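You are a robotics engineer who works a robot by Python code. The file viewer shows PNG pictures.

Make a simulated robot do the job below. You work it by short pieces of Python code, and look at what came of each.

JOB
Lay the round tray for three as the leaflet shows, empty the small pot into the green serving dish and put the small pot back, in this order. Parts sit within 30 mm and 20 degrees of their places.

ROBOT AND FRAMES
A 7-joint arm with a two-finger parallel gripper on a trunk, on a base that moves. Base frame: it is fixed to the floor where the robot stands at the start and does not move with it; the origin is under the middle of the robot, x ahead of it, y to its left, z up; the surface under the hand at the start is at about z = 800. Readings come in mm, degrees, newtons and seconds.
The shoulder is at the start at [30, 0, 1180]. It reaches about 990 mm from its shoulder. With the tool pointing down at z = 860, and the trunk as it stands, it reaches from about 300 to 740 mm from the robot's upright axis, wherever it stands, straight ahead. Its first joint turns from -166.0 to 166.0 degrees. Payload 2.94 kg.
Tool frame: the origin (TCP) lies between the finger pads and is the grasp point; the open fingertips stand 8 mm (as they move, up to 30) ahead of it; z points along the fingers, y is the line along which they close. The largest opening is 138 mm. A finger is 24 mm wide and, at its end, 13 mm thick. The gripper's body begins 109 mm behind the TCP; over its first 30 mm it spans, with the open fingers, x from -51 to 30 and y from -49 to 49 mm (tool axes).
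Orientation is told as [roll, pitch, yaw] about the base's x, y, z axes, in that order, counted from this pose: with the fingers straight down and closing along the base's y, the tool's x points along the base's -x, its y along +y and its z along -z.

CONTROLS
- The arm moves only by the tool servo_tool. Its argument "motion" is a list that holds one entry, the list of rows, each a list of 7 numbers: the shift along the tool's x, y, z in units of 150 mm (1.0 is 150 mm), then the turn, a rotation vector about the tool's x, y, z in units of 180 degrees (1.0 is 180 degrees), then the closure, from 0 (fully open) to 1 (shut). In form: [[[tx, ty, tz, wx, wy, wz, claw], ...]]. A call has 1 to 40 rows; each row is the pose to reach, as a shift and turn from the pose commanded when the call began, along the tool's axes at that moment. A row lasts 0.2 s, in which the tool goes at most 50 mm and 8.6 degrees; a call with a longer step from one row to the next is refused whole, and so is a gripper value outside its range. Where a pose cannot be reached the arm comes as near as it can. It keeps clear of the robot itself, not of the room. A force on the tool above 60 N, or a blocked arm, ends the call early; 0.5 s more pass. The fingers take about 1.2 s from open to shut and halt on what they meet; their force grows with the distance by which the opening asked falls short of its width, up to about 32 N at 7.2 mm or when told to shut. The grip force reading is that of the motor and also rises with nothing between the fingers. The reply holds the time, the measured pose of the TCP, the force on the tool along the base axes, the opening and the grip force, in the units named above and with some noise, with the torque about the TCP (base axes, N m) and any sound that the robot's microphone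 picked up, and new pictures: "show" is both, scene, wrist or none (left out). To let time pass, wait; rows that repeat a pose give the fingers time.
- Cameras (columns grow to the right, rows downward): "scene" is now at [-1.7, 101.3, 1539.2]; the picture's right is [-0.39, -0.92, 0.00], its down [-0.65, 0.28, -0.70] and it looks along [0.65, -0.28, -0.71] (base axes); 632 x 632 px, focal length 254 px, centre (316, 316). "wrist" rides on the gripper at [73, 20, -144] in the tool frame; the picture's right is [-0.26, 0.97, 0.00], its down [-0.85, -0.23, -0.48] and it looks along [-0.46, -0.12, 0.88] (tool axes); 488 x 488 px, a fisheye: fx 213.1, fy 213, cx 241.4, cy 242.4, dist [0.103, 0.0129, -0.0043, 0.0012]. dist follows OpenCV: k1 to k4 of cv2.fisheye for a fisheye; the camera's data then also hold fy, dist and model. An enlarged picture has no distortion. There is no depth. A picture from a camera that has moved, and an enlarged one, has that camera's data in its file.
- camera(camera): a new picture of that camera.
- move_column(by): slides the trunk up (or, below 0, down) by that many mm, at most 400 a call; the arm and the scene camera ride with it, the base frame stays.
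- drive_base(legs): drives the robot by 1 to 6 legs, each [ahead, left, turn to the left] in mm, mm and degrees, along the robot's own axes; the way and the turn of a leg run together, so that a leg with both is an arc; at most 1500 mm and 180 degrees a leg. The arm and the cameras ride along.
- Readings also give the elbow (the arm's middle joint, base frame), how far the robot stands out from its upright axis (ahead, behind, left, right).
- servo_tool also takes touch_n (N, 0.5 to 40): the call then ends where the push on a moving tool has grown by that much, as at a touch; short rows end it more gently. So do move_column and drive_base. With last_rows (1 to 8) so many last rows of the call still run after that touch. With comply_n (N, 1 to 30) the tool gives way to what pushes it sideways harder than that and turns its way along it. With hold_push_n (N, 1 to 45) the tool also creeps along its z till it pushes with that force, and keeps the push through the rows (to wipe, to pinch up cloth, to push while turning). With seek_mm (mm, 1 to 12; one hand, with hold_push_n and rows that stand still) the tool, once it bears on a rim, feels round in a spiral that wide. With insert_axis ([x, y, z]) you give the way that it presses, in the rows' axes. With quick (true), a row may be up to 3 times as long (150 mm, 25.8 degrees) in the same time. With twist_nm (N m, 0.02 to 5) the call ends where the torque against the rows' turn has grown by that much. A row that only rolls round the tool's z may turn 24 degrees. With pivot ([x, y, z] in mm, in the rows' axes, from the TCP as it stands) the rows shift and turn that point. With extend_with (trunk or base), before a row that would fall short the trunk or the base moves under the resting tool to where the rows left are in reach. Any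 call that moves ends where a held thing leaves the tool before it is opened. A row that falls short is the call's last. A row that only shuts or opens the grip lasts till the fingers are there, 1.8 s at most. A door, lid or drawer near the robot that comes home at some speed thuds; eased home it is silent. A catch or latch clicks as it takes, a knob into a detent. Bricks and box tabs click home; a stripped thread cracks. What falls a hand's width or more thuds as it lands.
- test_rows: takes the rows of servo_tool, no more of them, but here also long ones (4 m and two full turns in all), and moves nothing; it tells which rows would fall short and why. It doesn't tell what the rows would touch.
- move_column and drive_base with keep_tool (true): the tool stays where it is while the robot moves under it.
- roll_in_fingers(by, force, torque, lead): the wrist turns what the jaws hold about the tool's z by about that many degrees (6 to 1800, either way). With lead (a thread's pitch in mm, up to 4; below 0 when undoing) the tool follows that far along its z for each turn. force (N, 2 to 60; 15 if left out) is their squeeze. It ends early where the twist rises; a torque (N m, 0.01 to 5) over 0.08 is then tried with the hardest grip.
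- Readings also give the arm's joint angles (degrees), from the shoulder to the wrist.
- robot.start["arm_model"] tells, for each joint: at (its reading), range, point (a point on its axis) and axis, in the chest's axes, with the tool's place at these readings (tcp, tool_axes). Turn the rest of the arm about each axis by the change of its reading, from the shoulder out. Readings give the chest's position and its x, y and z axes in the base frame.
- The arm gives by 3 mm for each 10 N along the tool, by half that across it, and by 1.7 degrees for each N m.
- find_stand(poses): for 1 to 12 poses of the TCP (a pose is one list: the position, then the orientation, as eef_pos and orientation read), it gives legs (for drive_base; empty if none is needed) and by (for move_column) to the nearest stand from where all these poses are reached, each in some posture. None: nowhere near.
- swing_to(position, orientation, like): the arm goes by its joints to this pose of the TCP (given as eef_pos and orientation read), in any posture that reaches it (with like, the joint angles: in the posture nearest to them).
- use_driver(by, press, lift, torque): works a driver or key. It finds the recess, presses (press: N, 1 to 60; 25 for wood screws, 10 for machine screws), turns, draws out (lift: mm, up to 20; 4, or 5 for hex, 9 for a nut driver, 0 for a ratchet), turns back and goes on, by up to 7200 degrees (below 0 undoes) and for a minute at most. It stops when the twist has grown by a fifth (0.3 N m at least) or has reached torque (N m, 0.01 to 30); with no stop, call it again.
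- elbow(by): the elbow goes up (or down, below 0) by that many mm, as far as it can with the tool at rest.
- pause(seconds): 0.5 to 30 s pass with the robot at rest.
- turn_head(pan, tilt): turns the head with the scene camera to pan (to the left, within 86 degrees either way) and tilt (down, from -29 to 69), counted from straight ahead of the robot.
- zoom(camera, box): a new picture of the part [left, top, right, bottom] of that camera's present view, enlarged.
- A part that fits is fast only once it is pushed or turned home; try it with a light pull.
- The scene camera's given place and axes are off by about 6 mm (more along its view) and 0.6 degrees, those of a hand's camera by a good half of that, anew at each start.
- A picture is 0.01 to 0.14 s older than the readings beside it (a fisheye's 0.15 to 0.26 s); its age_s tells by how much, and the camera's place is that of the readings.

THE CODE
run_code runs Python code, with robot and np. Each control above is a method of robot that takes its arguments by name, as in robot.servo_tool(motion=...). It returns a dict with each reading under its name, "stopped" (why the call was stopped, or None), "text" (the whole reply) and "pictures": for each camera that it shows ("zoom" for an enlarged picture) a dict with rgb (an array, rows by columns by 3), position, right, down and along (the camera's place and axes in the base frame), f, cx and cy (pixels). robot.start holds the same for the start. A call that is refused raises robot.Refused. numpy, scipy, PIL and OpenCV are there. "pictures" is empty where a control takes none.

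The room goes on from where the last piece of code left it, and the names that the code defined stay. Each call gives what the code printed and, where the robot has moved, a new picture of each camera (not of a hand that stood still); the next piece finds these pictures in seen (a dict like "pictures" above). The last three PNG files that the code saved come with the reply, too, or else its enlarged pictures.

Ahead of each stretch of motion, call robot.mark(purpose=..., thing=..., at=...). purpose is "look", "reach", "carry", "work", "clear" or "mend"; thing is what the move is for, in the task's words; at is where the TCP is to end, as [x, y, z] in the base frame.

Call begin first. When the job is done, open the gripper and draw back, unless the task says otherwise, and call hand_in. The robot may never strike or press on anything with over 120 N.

Request:
begin()

```text
The code runs in /workdir/runs/start0.
time_s: 0.0
eef_pos: [413.0, -128.2, 1162.8]
orientation: [0.0, 0.0, 0.0]
force: [0.2, 0.2, 0.0]
ft_torque: [0.04, 0.0, -0.01]
width: 137.8
gripper_force: 0.0
joint angles: [-25.9, 7.4, -48.0, 106.9, 5.9, 68.2, -24.1]
elbow: [102.8, 5.2, 1534.5]
trunk travel left (down, up): [-400.0, 54.0]
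robot x, y, heading: [0.5, -1.9, 0.6]
stands out: [464.0, 283.0, 283.0, 283.0]
chest position: [0.4, -0.2, 1179.6]
chest axes: [[1.0, 0.0, 0.0], [0.0, 1.0, 0.0], [0.0, 0.0, 1.0]]
head pan, tilt: [-23.3, 45.3]
at 0 s; pictures: scene, wrist
```

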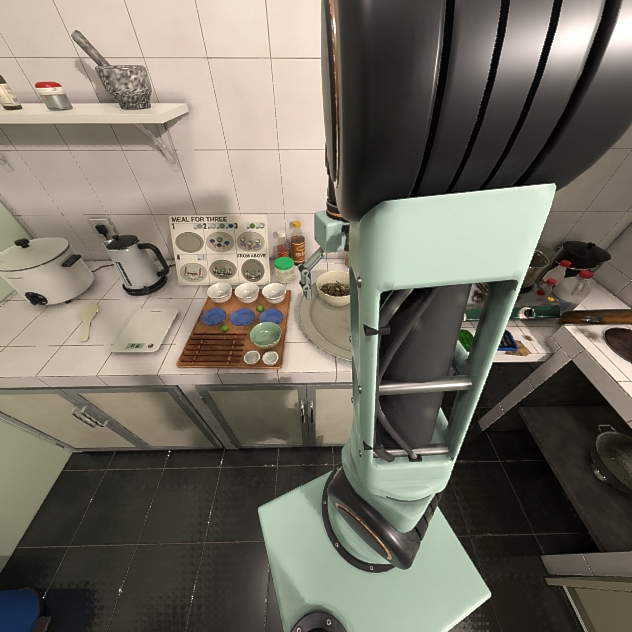

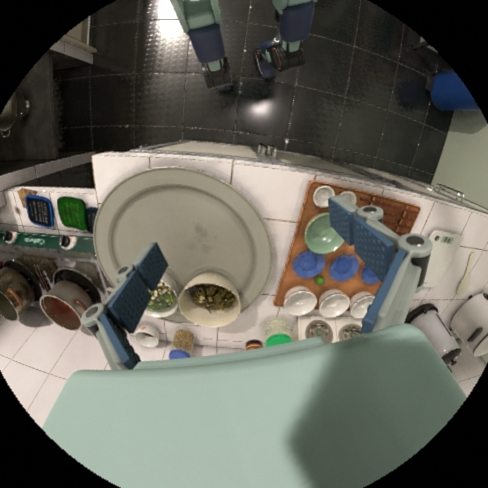

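```python
from PIL import Image
import json
def save(p,name,scale=1):
    im=Image.fromarray(p['rgb'].astype('uint8'))
    if scale!=1: im=im.resize((int(im.width*scale),int(im.height*scale)),Image.LANCZOS)
    im.save(name)
print({k:(v if k!='pictures' else None) for k,v in robot.start.items()})
for k,p in robot.start['pictures'].items(): print(k,{a:b for a,b in p.items() if a!='rgb'})
r=robot.zoom(camera='scene',box=[165,200,275,310]); save(r['pictures']['zoom'],'leaf.png',1.6); print(r['text'])
print({a:(b if a!='rgb' else b.shape) for a,b in r['pictures']['zoom'].items()})
r=robot.zoom(camera='scene',box=[170,260,300,390]); save(r['pictures']['zoom'],'board.png',1.6); zb0=r['pictures']['zoom']
r=robot.zoom(camera='wrist',box=[80,130,300,350]); save(r['pictures']['zoom'],'tray.png',1.6); zt0=r['pictures']['zoom']
```

```text
{'stopped': None, 'text': 'time_s: 0.0\neef_pos: [413.0, -128.2, 1162.8]\norientation: [0.0, 0.0, 0.0]\nforce: [0.2, 0.2, 0.0]\nft_torque: [0.04, 0.0, -0.01]\nwidth: 137.8\ngripper_force: 0.0\njoint angles: [-25.9, 7.4, -48.0, 106.9, 5.9, 68.2, -24.1]\nelbow: [102.8, 5.2, 1534.5]\ntrunk travel left (down, up): [-400.0, 54.0]\nrobot x, y, heading: [0.5, -1.9, 0.6]\nstands out: [464.0, 283.0, 283.0, 283.0]\nchest position: [0.4, -0.2, 1179.6]\nchest axes: [[1.0, 0.0, 0.0], [0.0, 1.0, 0.0], [0.0, 0.0, 1.0]]\nhead pan, tilt: [-23.3, 45.3]', 'time_s': 0.0, 'eef_pos': [413.0, -128.2, 1162.8], 'orientation': [0.0, 0.0, 0.0], 'force': [0.2, 0.2, 0.0], 'ft_torque': [0.04, 0.0, -0.01], 'width': 137.8, 'gripper_force': 0.0, 'joint angles': [-25.9, 7.4, -48.0, 106.9, 5.9, 68.2, -24.1], 'elbow': [102.8, 5.2, 1534.5], 'trunk travel left (down, up)': [-400.0, 54.0], 'robot x, y, heading': [0.5, -1.9, 0.6], 'stands out': [464.0, 283.0, 283.0, 283.0], 'chest position':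 [0.4, -0.2, 1179.6], 'chest axes': [[1.0, 0.0, 0.0], [0.0, 1.0, 0.0], [0.0, 0.0, 1.0]], 'head pan, tilt': [-23.3, 45.3], 'pictures': None, 'arm_model': {'at': [-25.86, 7.43, -47.98, 106.9, 5.94, 68.17, -24.11], 'range': [[-164.0, 164.0], [-84.0, 118.0], [-147.0, 147.0], [2.0, 147.0], [-164.0, 164.0], [-115.0, 115.0], [-172.0, 172.0]], 'point': [[30.0, 0.0, -140.0], [30.0, 0.0, 0.0], [42.6, 6.1, 107.1], [103.4, 7.3, 354.0], [211.3, -37.0, 344.0], [413.1, -127.3, 255.7], [413.2, -127.3, 185.7]], 'axis': [[0.0, 0.0, -1.0], [-0.4361, 0.8999, 0.0], [0.1164, 0.0564, 0.9916], [0.371, 0.9237, -0.0961], [0.8477, -0.3791, -0.3711], [0.4082, 0.9129, 0.0], [0.0008, -0.0004, -1.0]], 'slides': [False, False, False, False, False, False, False], 'tcp': [413.3, -127.3, -16.3], 'tool_axes': [[-1.0, -0.0002, -0.0008], [-0.0002, 1.0, -0.0004], [0.0008, -0.0004, -1.0]]}}
scene {'position': array([  -1.7,  101.3, 1539.2]), 'right': array([-0.3949, -0.9187,  0.    ]), 'down': array([-0.6531,  0.2807, -0.7034]), 'along': array([ 0.6462, -0.2777, -0.7108]), 'f': 254.3, 'cx': 316.0, 'cy': 316.0, 'age_s': 0.091}
wrist {'position': array([ 340.7, -107. , 1308. ]), 'right': array([0.2616, 0.9651, 0.    ]), 'down': array([ 0.8482, -0.23  ,  0.4771]), 'along': array([ 0.4604, -0.1248, -0.8789]), 'f': 213.1, 'cx': 241.4, 'cy': 242.4, 'fy': 213.0, 'dist': array([ 0.103 ,  0.0129, -0.0043,  0.0012]), 'model': 'fisheye', 'age_s': 0.202}
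5.75 times; it has an f, cx and cy of its own
{'position': array([  -1.7,  101.3, 1539.2]), 'right': array([-0.3949, -0.9187,  0.    ]), 'down': array([-0.6531,  0.2807, -0.7034]), 'along': array([ 0.6462, -0.2777, -0.7108]), 'f': 1461.0, 'cx': 867.6, 'cy': 666.5, 'age_s': 0.091, 'rgb': (632, 632, 3)}
at 0 s; pictures: leaf.png, board.png, tray.png
```

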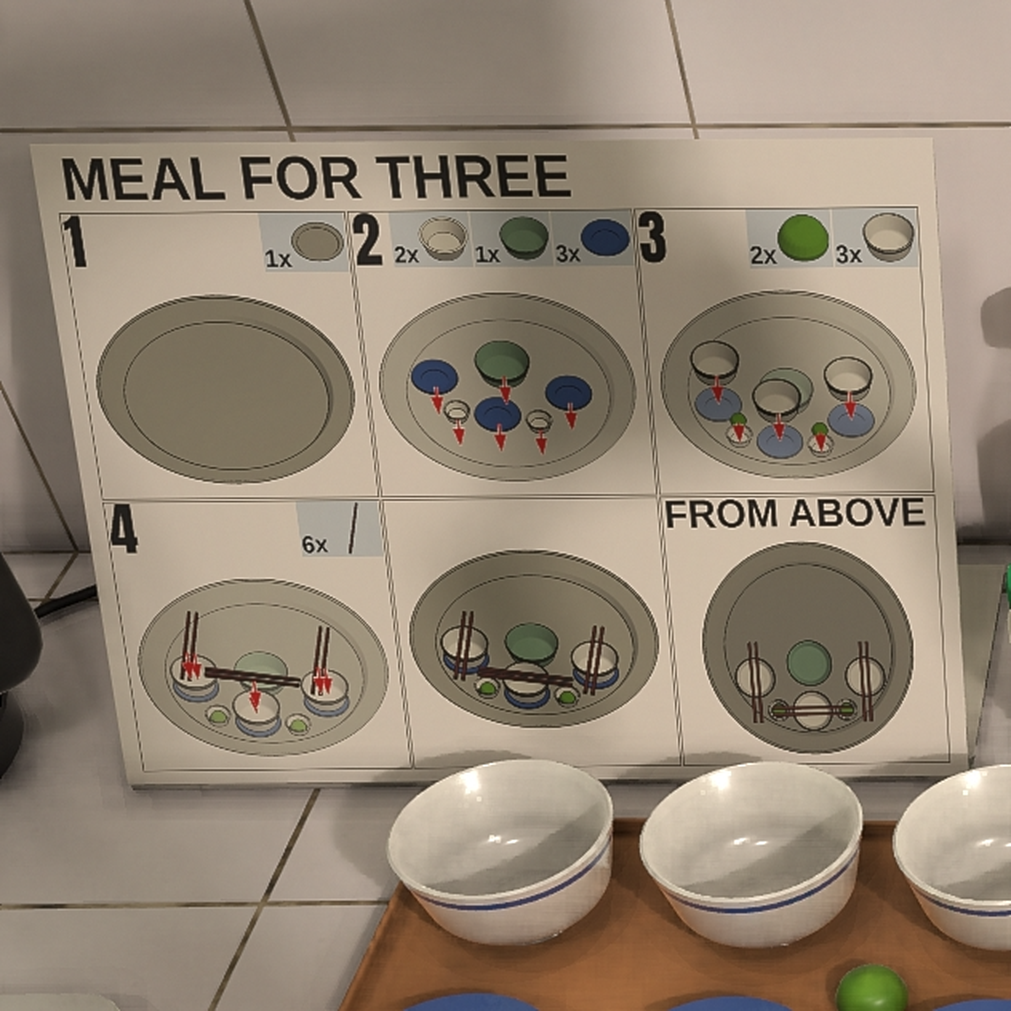

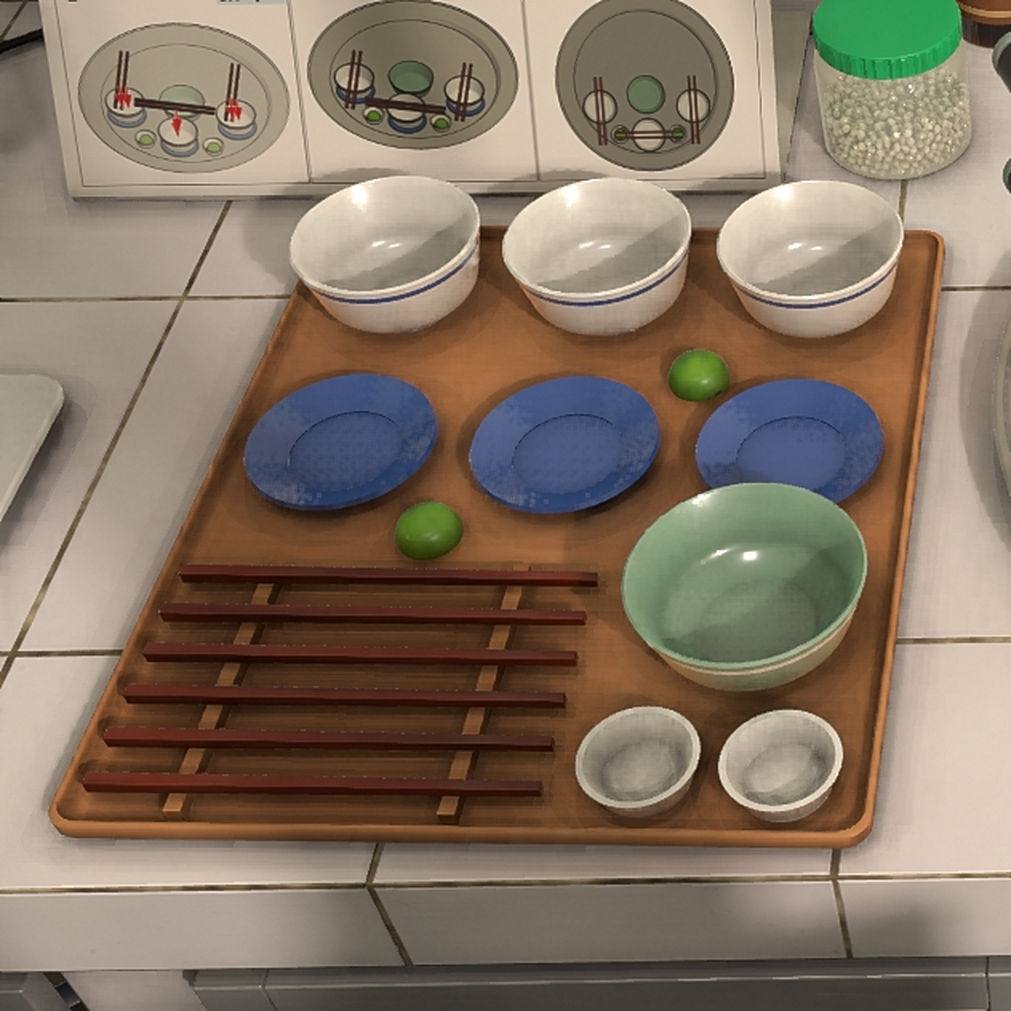

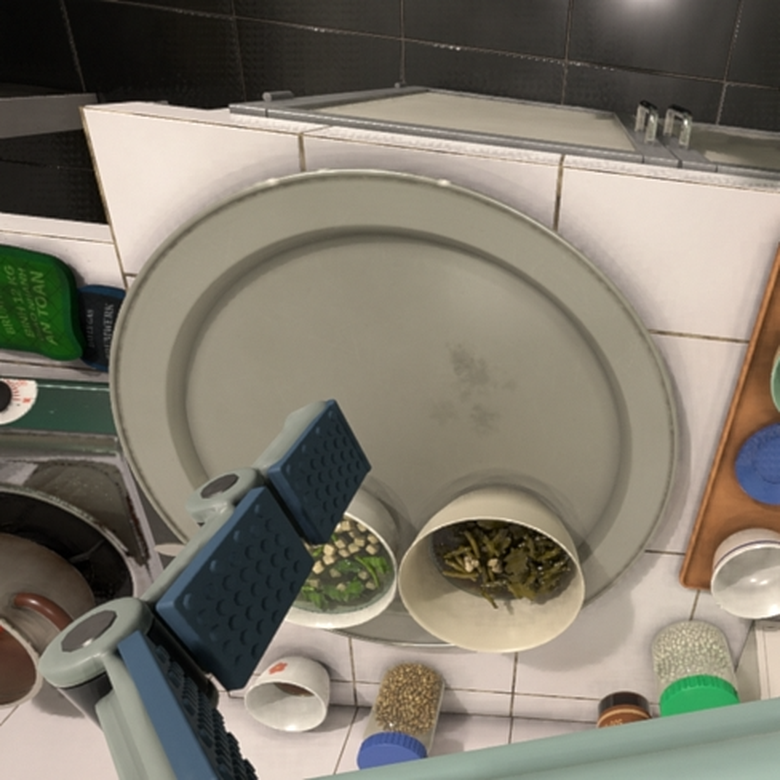

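```python
r=robot.zoom(camera='scene',box=[233,250,273,290]); zl=r['pictures']['zoom']; save(zl,'a.png',1.6); print(r['text'])
r=robot.zoom(camera='wrist',box=[0,170,170,340]); save(r['pictures']['zoom'],'b.png',1.8)
r=robot.zoom(camera='scene',box=[440,210,632,402]); save(r['pictures']['zoom'],'c.png',1.6)
```

```text
15.80 times; it has an f, cx and cy of its own
at 0 s; pictures: a.png, b.png, c.png
```

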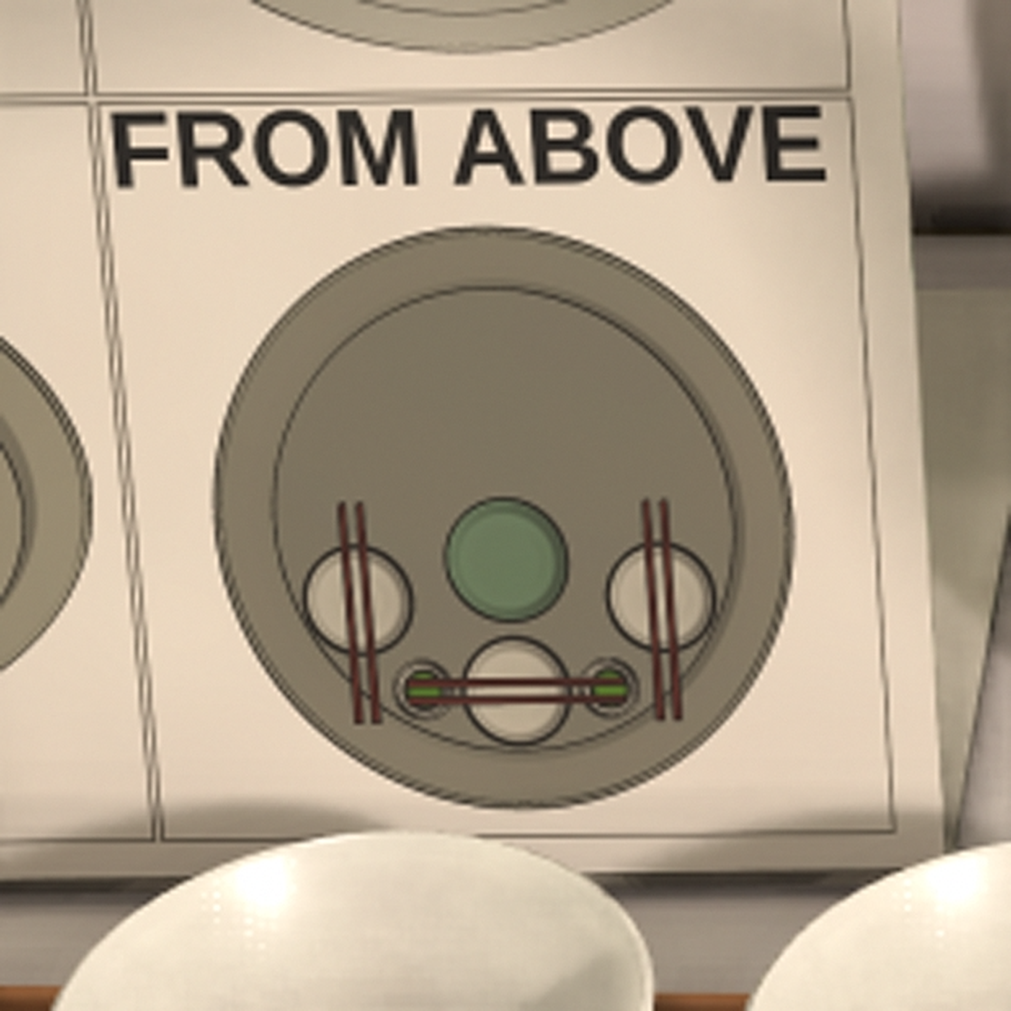

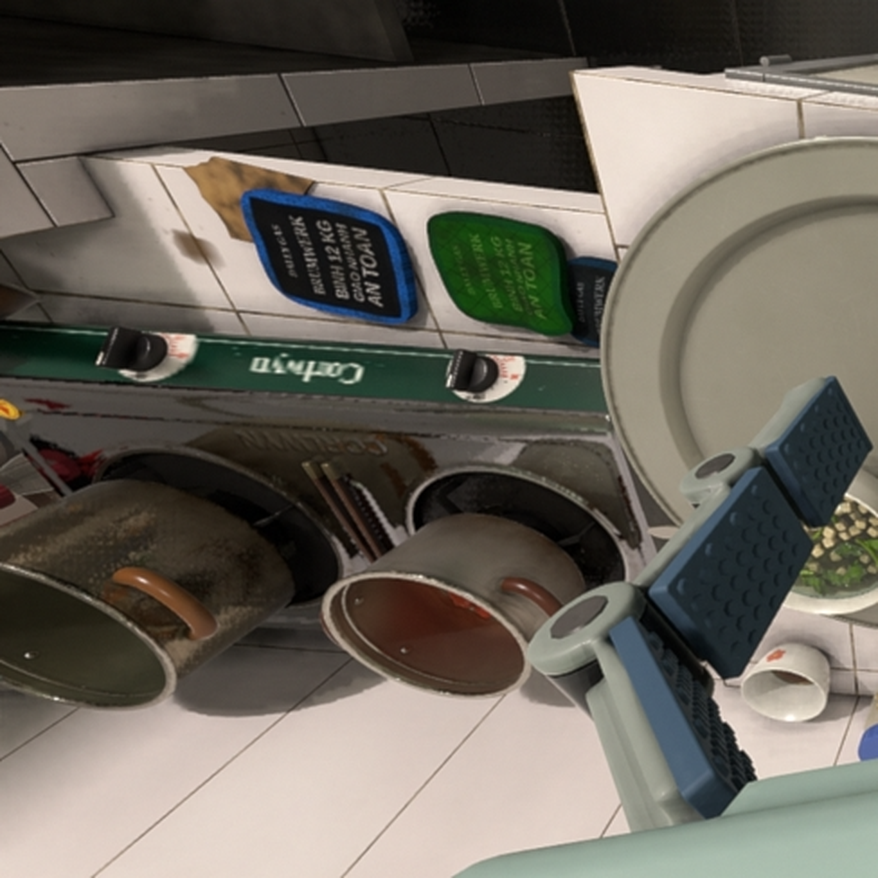

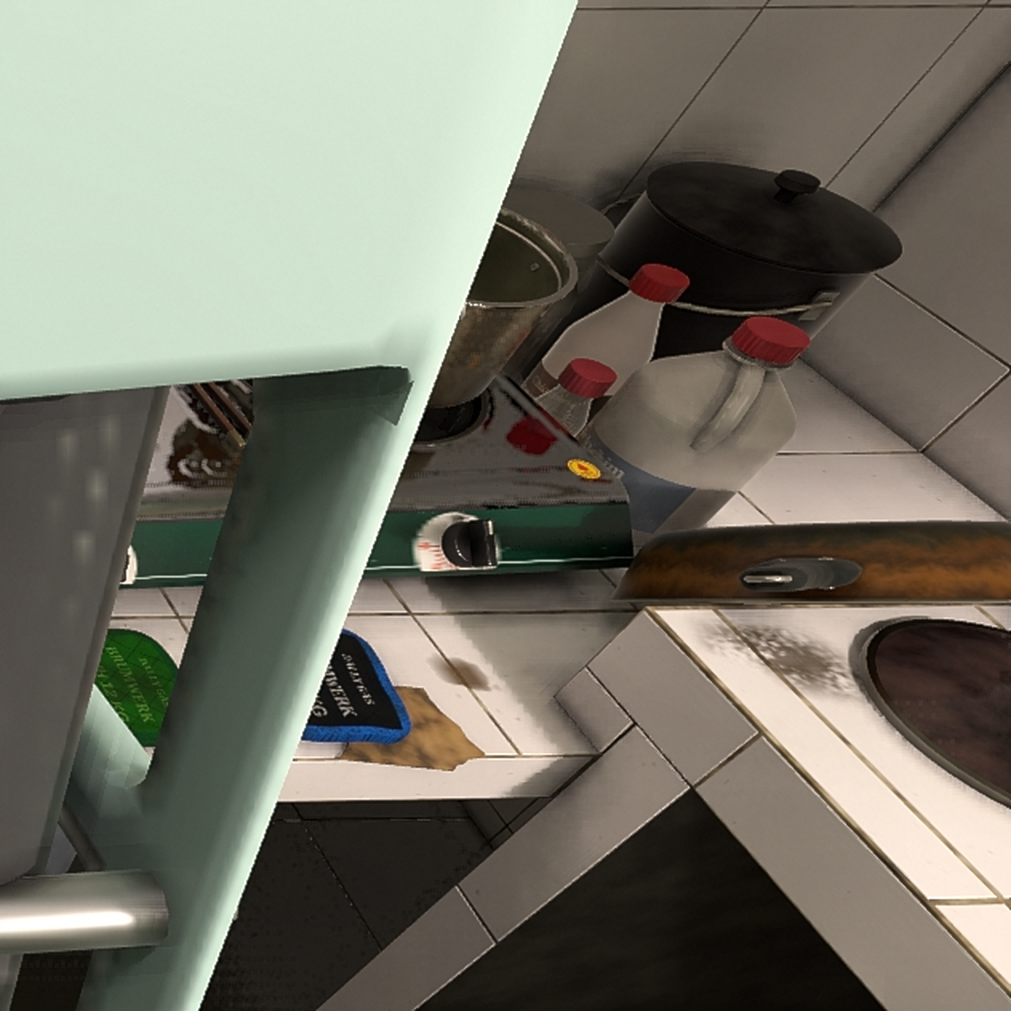

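```python
import cv2
from scipy.spatial.transform import Rotation as Rot
from scipy.optimize import least_squares
def camR(p): return np.array([p['right'],p['down'],p['along']],float).T
def ray(p,u,v):
    if p.get('model')=='fisheye':
        x=(u-p['cx'])/p['f']; y=(v-p['cy'])/p['fy']; rd=np.hypot(x,y); k=p['dist']; th=rd
        for i in range(30):
            f=th*(1+k[0]*th**2+k[1]*th**4+k[2]*th**6+k[3]*th**8)-rd
            th-=f/(1+3*k[0]*th**2+5*k[1]*th**4+7*k[2]*th**6+9*k[3]*th**8)
        d=np.array([np.sin(th)*x/max(rd,1e-9),np.sin(th)*y/max(rd,1e-9),np.cos(th)])
    else:
        d=np.array([(u-p['cx'])/p['f'],(v-p['cy'])/p.get('fy',p['f']),1.])
    d=camR(p)@d
    return d/np.linalg.norm(d)
def onz(p,u,v,z):
    d=ray(p,u,v); o=np.array(p['position'],float); return o+d*(z-o[2])/d[2]
def proj(p,P):
    P=np.asarray(P,float); c=(P-p['position'])@camR(p)
    if p.get('model')=='fisheye':
        r=np.hypot(c[...,0],c[...,1]); th=np.arctan2(r,c[...,2]); k=p['dist']
        rd=th*(1+k[0]*th**2+k[1]*th**4+k[2]*th**6+k[3]*th**8)
        return np.stack([p['cx']+p['f']*rd*c[...,0]/np.maximum(r,1e-9),p['cy']+p['fy']*rd*c[...,1]/np.maximum(r,1e-9)],-1)
    return np.stack([p['cx']+p['f']*c[...,0]/c[...,2],p['cy']+p.get('fy',p['f'])*c[...,1]/c[...,2]],-1)
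def tri(obs):
    A=np.zeros((3,3));b=np.zeros(3)
    for p,u,v in obs:
        d=ray(p,u,v);M=np.eye(3)-np.outer(d,d);A+=M;b+=M@p['position']
    X=np.linalg.solve(A,b)
    return X,[np.linalg.norm(np.cross(X-p['position'],ray(p,u,v))) for p,u,v in obs]
def ortho(p,z,xr,yr,s=1.0,grid=50,name=None):
    xs=np.arange(xr[1],xr[0],-1/s); ys=np.arange(yr[1],yr[0],-1/s)
    X,Y=np.meshgrid(xs,ys,indexing='ij'); P=np.stack([X,Y,np.full_like(X,z)],-1)
    uv=proj(p,P).astype(np.float32)
    im=cv2.remap(p['rgb'].astype('uint8'),uv[...,0],uv[...,1],cv2.INTER_CUBIC)
    im=np.ascontiguousarray(im)
    if grid:
        ov=im.copy()
        for x in range(int(np.ceil(xr[0]/grid)*grid),int(xr[1]),grid):
            r=int(round((xr[1]-x)*s)); cv2.line(ov,(0,r),(im.shape[1],r),(0,255,255),1); cv2.putText(im,str(x),(2,r-2),0,0.45,(255,0,0),1);cv2.putText(ov,str(x),(2,r-2),0,0.45,(255,0,0),1)
        for y in range(int(np.ceil(yr[0]/grid)*grid),int(yr[1]),grid):
            c=int(round((yr[1]-y)*s)); cv2.line(ov,(c,0),(c,im.shape[0]),(0,255,255),1); cv2.putText(im,str(y),(c+2,12),0,0.45,(255,0,0),1);cv2.putText(ov,str(y),(c+2,12),0,0.45,(255,0,0),1)
        im=cv2.addWeighted(im,0.7,ov,0.3,0)
    if name: Image.fromarray(im).save(name)
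    return im
S0=robot.start['pictures']['scene'];W0=robot.start['pictures']['wrist']
ortho(S0,800,(100,1100),(-700,700),0.9,100,'a.png')
ortho(W0,800,(0,1000),(-900,500),0.9,100,'b.png')
r=robot.zoom(camera='wrist',box=[260,160,440,340]); zw0=r['pictures']['zoom'];save(zw0,'c.png',2)
```

```text
at 0 s; pictures: a.png, b.png, c.png
```

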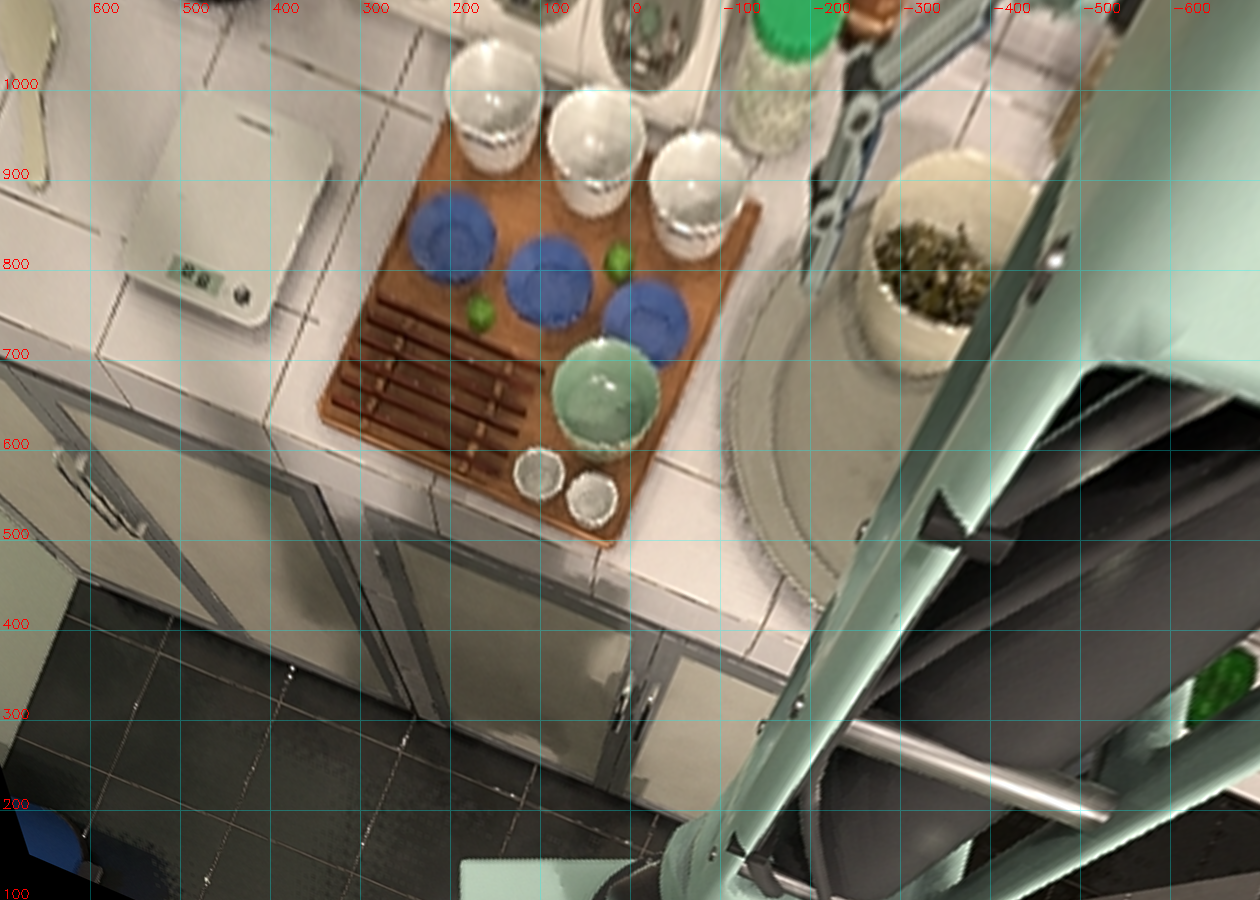

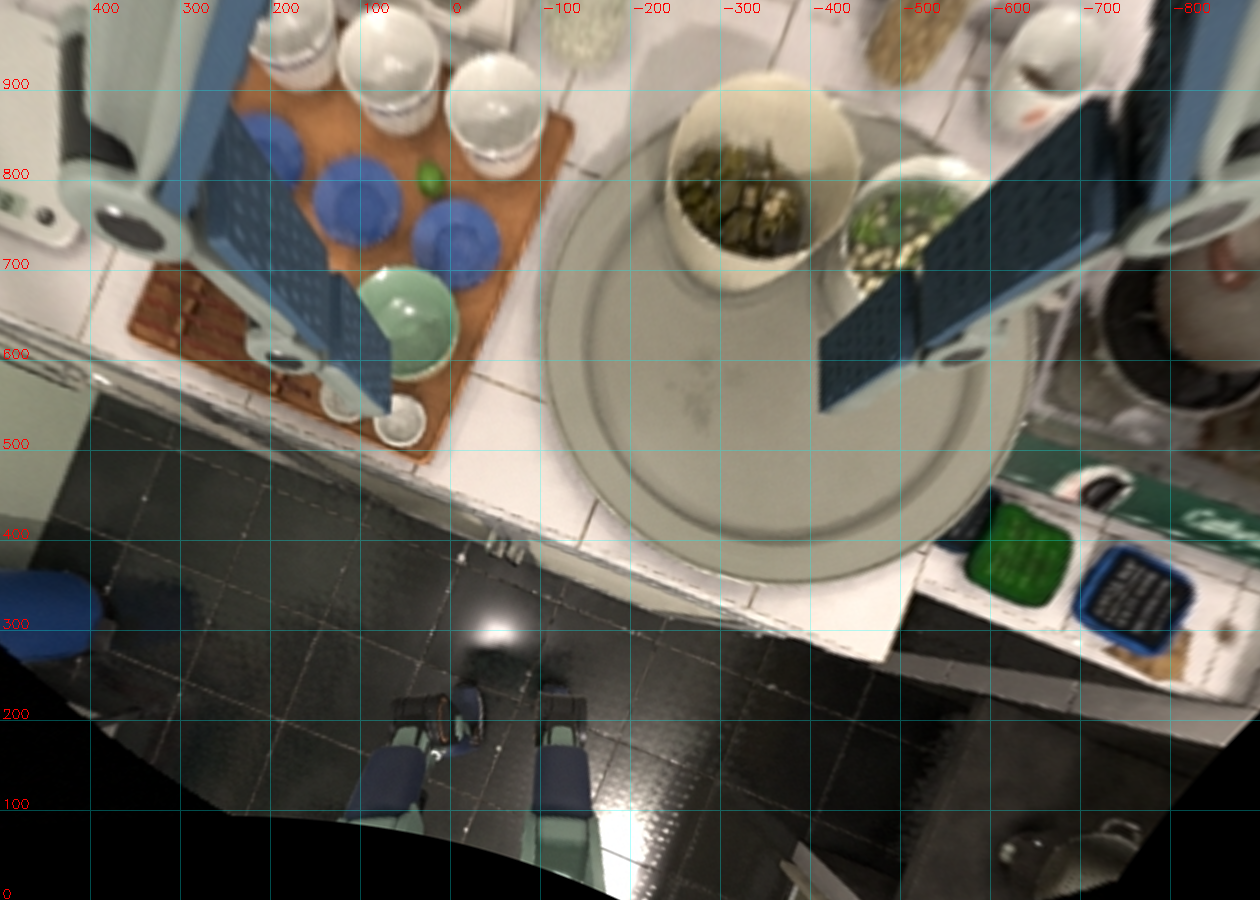

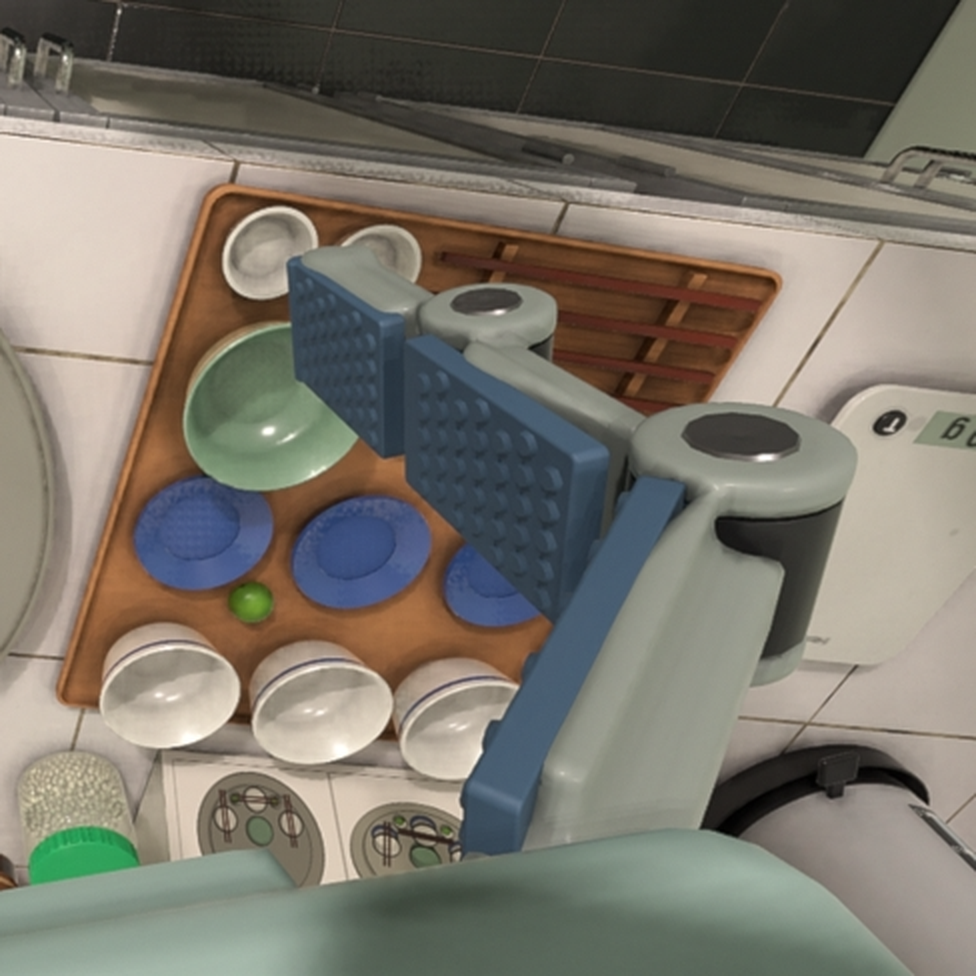

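```python
r=robot.zoom(camera='wrist',box=[140,0,340,200]); save(r['pictures']['zoom'],'a.png',1.8)
r=robot.zoom(camera='wrist',box=[120,250,260,390]); zw1=r['pictures']['zoom']; save(zw1,'b.png',2)
r=robot.zoom(camera='scene',box=[270,240,380,350]); zs1=r['pictures']['zoom']; save(zs1,'c.png',1.5)
```

```text
at 0 s; pictures: a.png, b.png, c.png
```

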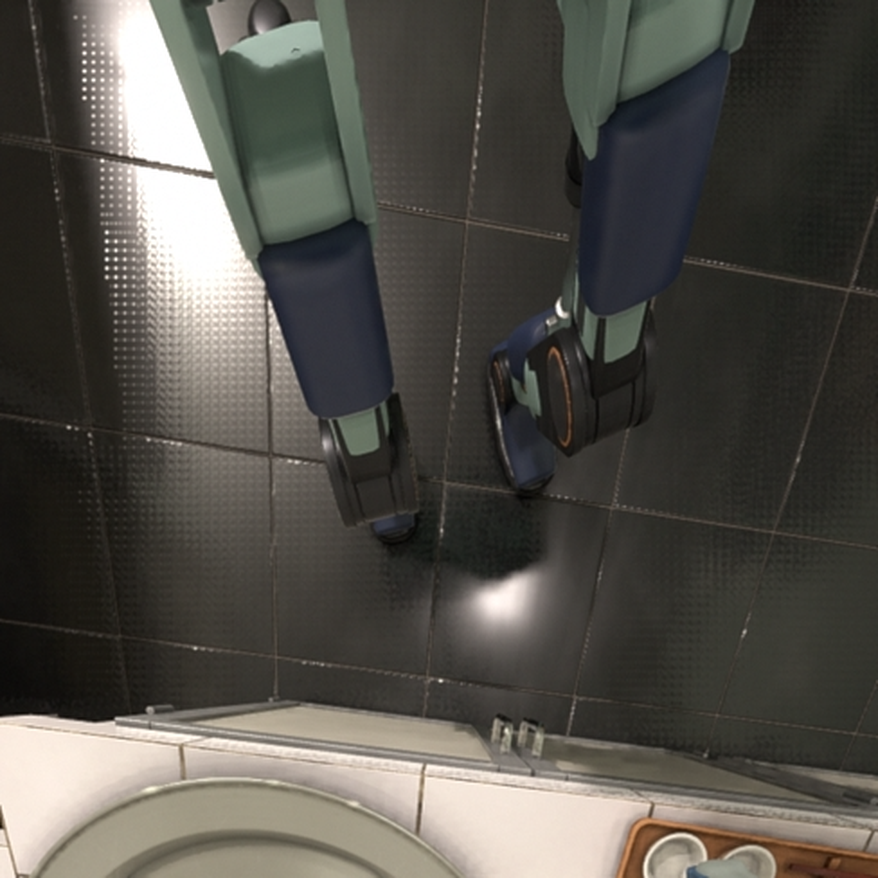

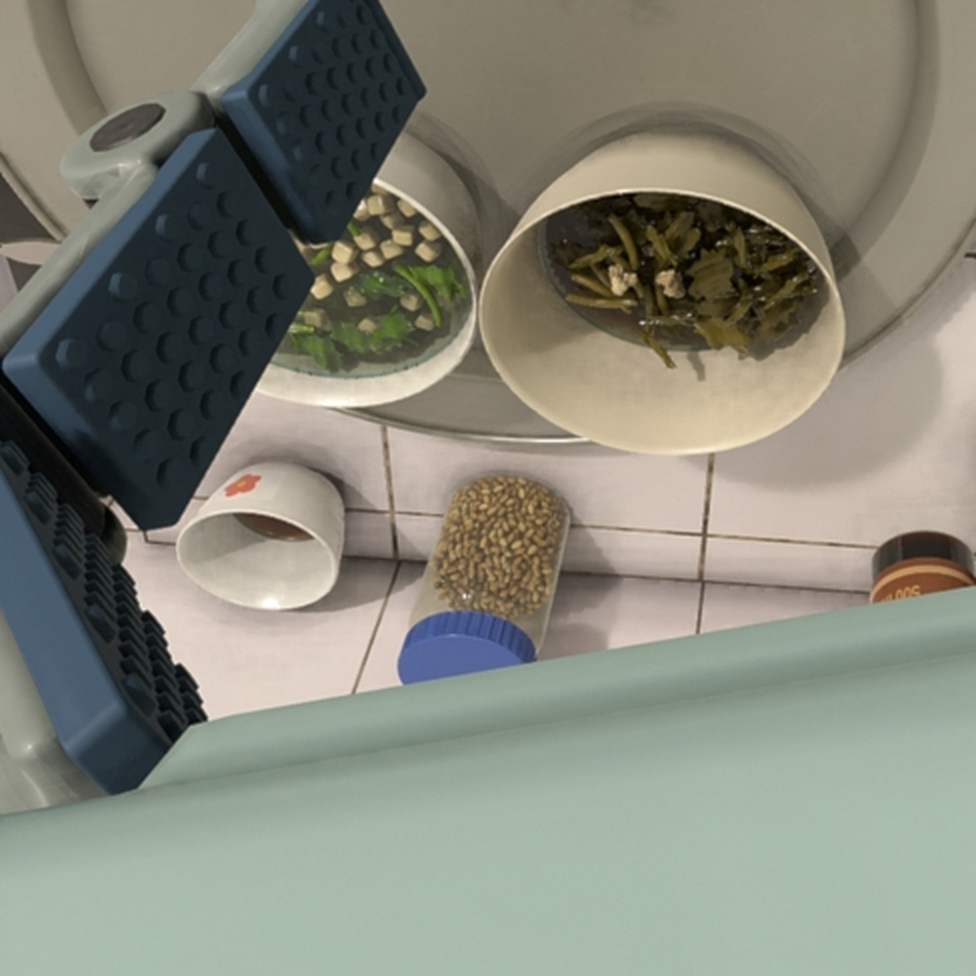

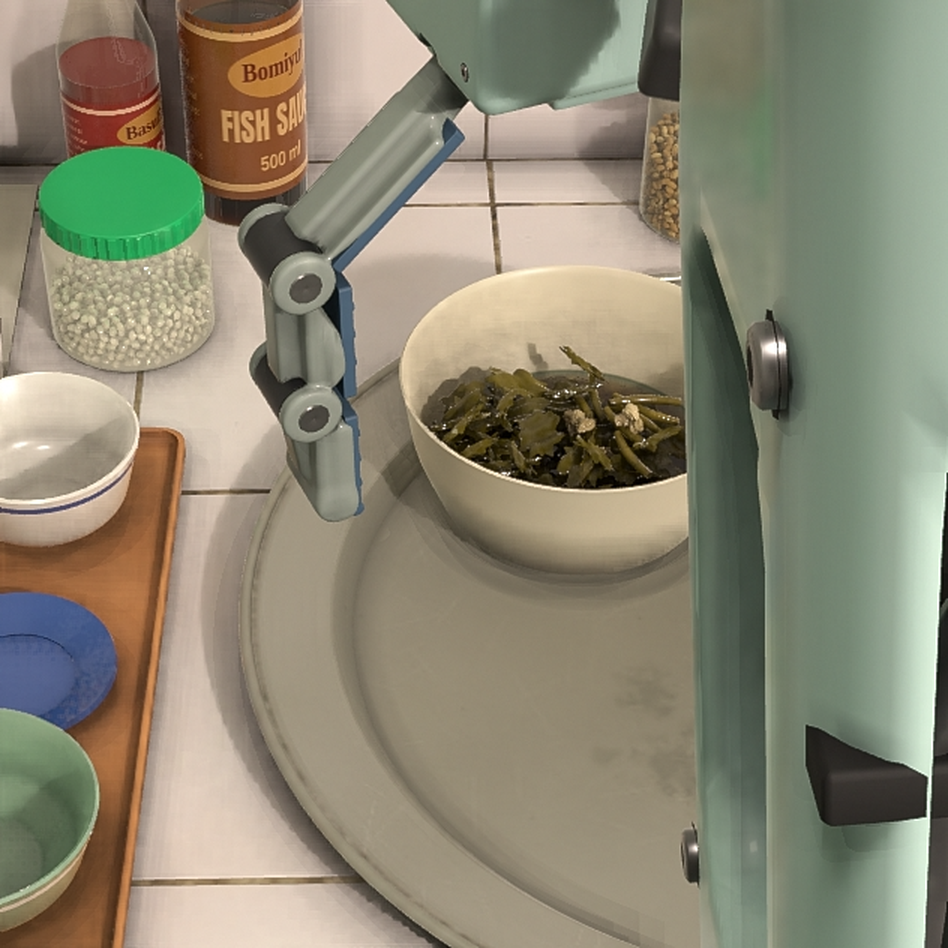

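```python
def circ(c,r,n=120):
    t=np.linspace(0,2*np.pi,n,endpoint=False)
    return np.stack([c[0]+r*np.cos(t),c[1]+r*np.sin(t),np.full(n,c[2])],-1)
def fitcirc(obs,x0,z=None,r=None):
    # obs: list of (pic,scale,pts)
    def un(q): return (q[0],q[1],q[2] if z is None else z,q[3] if r is None else r)
    def res(q):
        x,y,zz,rr=un(q);out=[]
        for p,s,pts in obs:
            for u,v in pts:
                P=onz(p,u/s,v/s,zz); out.append(np.hypot(P[0]-x,P[1]-y)-rr)
        return out+[1e-4*(q[2]-x0[2]),1e-4*(q[3]-x0[3])]
    o=least_squares(res,x0); return np.round(un(o.x),1),np.round(np.std(o.fun),2)
so={'B1':[(290,250),(481,228),(400,176),(372,293)],'B2':[(502,248),(692,228),(608,178),(585,296)],'B3':[(717,246),(904,234),(815,181),(803,298)],
'G':[(621,590),(868,562),(762,483),(725,671)],'S1':[(244,455),(438,425),(365,374),(315,510)],'S2':[(469,460),(660,430),(585,376),(545,513)],'S3':[(695,455),(884,435),(803,379)],
'C1':[(575,768),(701,748),(650,706),(628,809)],'C2':[(718,768),(844,752),(790,710),(772,812)]}
wo={'B3':[(99,700),(240,690),(168,642),(165,747)],'B2':[(251,715),(392,705),(322,658),(318,764)],'G':[(183,418),(255,490),(290,332)],'S3':[(134,535),(274,530),(200,590),(205,477)],'S2':[(292,562),(431,542),(375,496),(345,608)],'C2':[(222,260),(318,240),(280,207),(262,299)]}
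for k in wo:
    c=onz(zb0,*(np.mean(so[k],0)/1.6),830)
    print(k,fitcirc([(zb0,1.6,so[k]),(zw0,2,wo[k])],[c[0],c[1],830,50]))
print('L2',tri([(zb0,698/1.6,375/1.6),(zw0,251/2,602/2)]))
# tile junctions
print('j1',tri([(zb0,835/1.6,875/1.6),(zw0,236/2,160/2)]))
print('j2',tri([(zb0,371/1.6,884/1.6),(zw0,568/2,203/2)]))
print('board corner',tri([(zb0,941/1.6,235/1.6),(zw0,60/2,703/2)]))
print('board corner',tri([(zb0,54/1.6,828/1.6),(zw0,779/2,273/2)]))
print('board corner',tri([(zb0,865/1.6,838/1.6),(zw0,215/2,187/2)]))
print('tile',tri([(zs1,493/1.5,205/1.5),(zw1,706/2,533/2)]))
print('big bowl',fitcirc([(zs1,1.5,[(399,365),(560,266),(590,489),(440,300),(450,450),(670,282)]),(zw1,2,[(479,305),(846,320),(640,189),(670,455),(530,220),(780,422)])],[740,-330,900,85]))
```

```text
B3 (array([799.2, -58.2, 879.2,  48.3]), np.float64(0.72))
B2 (array([846. ,  42.7, 877.4,  49.4]), np.float64(1.37))
G (array([613.5,  33. , 852.4,  54.6]), np.float64(1.94))
S3 (array([703.9, -12.4, 835.7,  46.3]), np.float64(1.3))
S2 (array([748.9,  90.4, 834.1,  47. ]), np.float64(0.97))
C2 (array([520.6,  45.2, 833.7,  26.8]), np.float64(1.13))
L2 (array([776.54787866,  15.91922657, 828.44597677]), [np.float64(0.8545922710548336), np.float64(0.8545922710549082)])
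j1 (array([470.09662605,  38.45944731, 811.58244058]), [np.float64(1.04829522333824), np.float64(1.0482952233383616)])
j2 (array([543.2533205 , 219.96563845, 812.8161209 ]), [np.float64(1.6019679709763466), np.float64(1.6019679709761985)])
board corner (array([ 824.16446207, -134.51962841,  839.43957841]), [np.float64(2.593869470846462), np.float64(2.5938694708467716)])
board corner (array([615.7754109 , 337.67845739, 822.75554086]), [np.float64(0.23011281837422293), np.float64(0.2301128183742263)])
board corner (array([479.01898322,  22.65882089, 818.71681084]), [np.float64(2.2571002335487282), np.float64(2.257100233548756)])
tile (array([ 896.8466343 , -340.17243149,  874.32935807]), [np.float64(1.8330593357175875), np.float64(1.833059335717394)])
big bowl (array([ 728.7, -305. ,  892.6,   85.5]), np.float64(1.54))
at 0 s; pictures: none, as the robot has not moved
```

```python
src=np.array([(97,103),(852,97),(895,830),(163,840)],np.float32)/1.6
dst=np.array([(0,0),(1000,0),(1000,1000),(0,1000)],np.float32)
H=cv2.getPerspectiveTransform(src,dst)
im=cv2.warpPerspective(zl['rgb'].astype('uint8'),H,(1000,1000),flags=cv2.INTER_CUBIC)
Image.fromarray(im).save('a.png')
# tray rim
tw=[(110,370),(355,169),(678,440),(205,205),(560,232),(150,515),(640,558),(420,645),(648,330),(125,305)]
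ts=[(239,620),(260,760),(330,870),(430,940),(255,520),(320,420)]
for z in (815,825,835):
    print(z,fitcirc([(zt0,1.6,tw)],[600,-370,z,270],z=z),fitcirc([(zs1,1.5,ts)],[600,-370,z,270],z=z))
print('both',fitcirc([(zt0,1.6,tw),(zs1,1.5,ts)],[600,-370,820,270]))
tin=[(186,390),(370,236),(622,430),(260,265),(540,290),(600,510),(210,475)]
for z in (800,805,810): print('inner',z,fitcirc([(zt0,1.6,tin)],[600,-370,z,200],z=z))
def ang(P,Q): return np.degrees(np.arctan2(-(Q[0]-P[0]),Q[1]-P[1]))
P=onz(zb0,1005/1.6,872/1.6,800);Q=onz(zb0,5/1.6,888/1.6,800);print(P,Q,ang(P,Q))
P=onz(zt0,84/1.6,106/1.6,800);Q=onz(zw0,880/2,239/2,800);print(P,Q,ang(P,Q))
P=onz(zt0,562/1.6,155/1.6,800);print(P,ang(P,Q))
# rectified whole leaflet
r=robot.zoom(camera='scene',box=[198,215,273,290]); save(r['pictures']['zoom'],'b.png',2)
```

```text
815 (array([ 615.5, -367. ,  815. ,  267.8]), np.float64(3.26)) (array([ 611.5, -369.7,  815. ,  268.1]), np.float64(2.01))
825 (array([ 609.9, -361.8,  825. ,  262.3]), np.float64(3.19)) (array([ 603.1, -363.2,  825. ,  264.4]), np.float64(1.98))
835 (array([ 604.3, -356.5,  835. ,  256.9]), np.float64(3.13)) (array([ 594.6, -356.7,  835. ,  260.7]), np.float64(1.95))
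both (array([ 612.1, -365.4,  818.7,  265.1]), np.float64(3.18))
inner 800 (array([ 611.4, -362.4,  800. ,  208.8]), np.float64(1.6))
inner 805 (array([ 608.8, -359.9,  805. ,  206.8]), np.float64(1.58))
inner 810 (array([ 606.1, -357.3,  810. ,  204.7]), np.float64(1.56))
[449.12040578 -31.05091573 800.        ] [611.00143194 365.60864295 800.        ] -22.20089879572544
[ 265.58663821 -477.4043121   800.        ] [621.91687266 413.30051623 800.        ] -21.804088024581926
[ 392.54619676 -140.45201626  800.        ] -22.499899915984386
at 0 s; pictures: a.png, b.png
```

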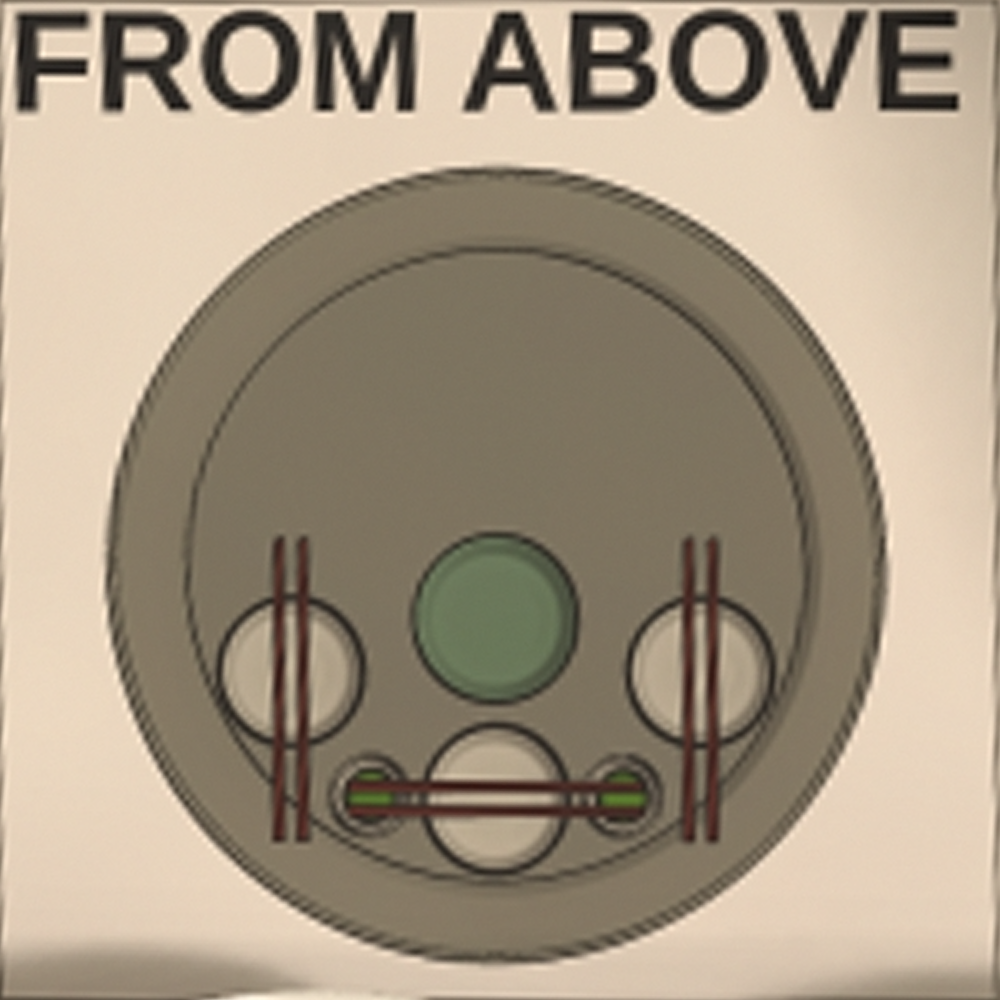

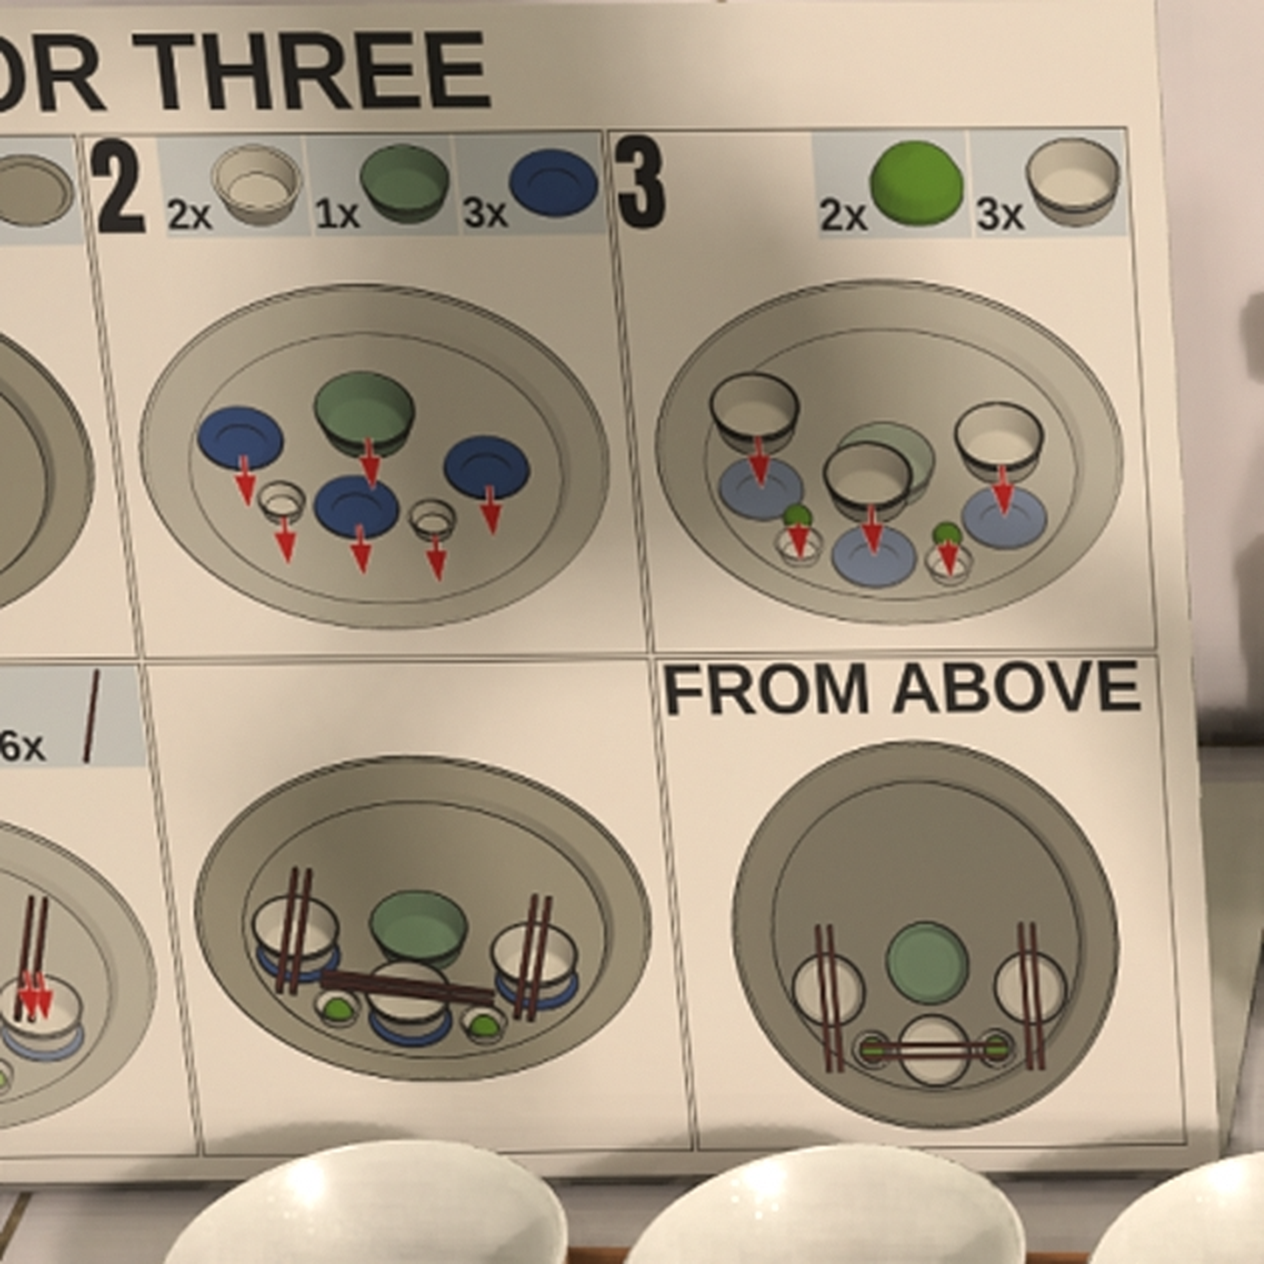

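```python
TH=np.radians(-22.3)
Rc=Rot.from_euler('z',TH).as_matrix()
def ab(P): P=np.asarray(P,float); return P@Rc
def xy(A): A=np.asarray(A,float); return A@Rc.T
r=robot.zoom(camera='scene',box=[255,350,360,455]); zh=r['pictures']['zoom']; save(zh,'a.png',1.2)
r=robot.zoom(camera='wrist',box=[230,115,305,190]); zh2=r['pictures']['zoom']; save(zh2,'b.png',1.5)
r=robot.zoom(camera='scene',box=[0,20,300,320]); zh3=r['pictures']['zoom']; save(zh3,'c.png',1.5)
```

```text
at 0 s; pictures: a.png, b.png, c.png
```

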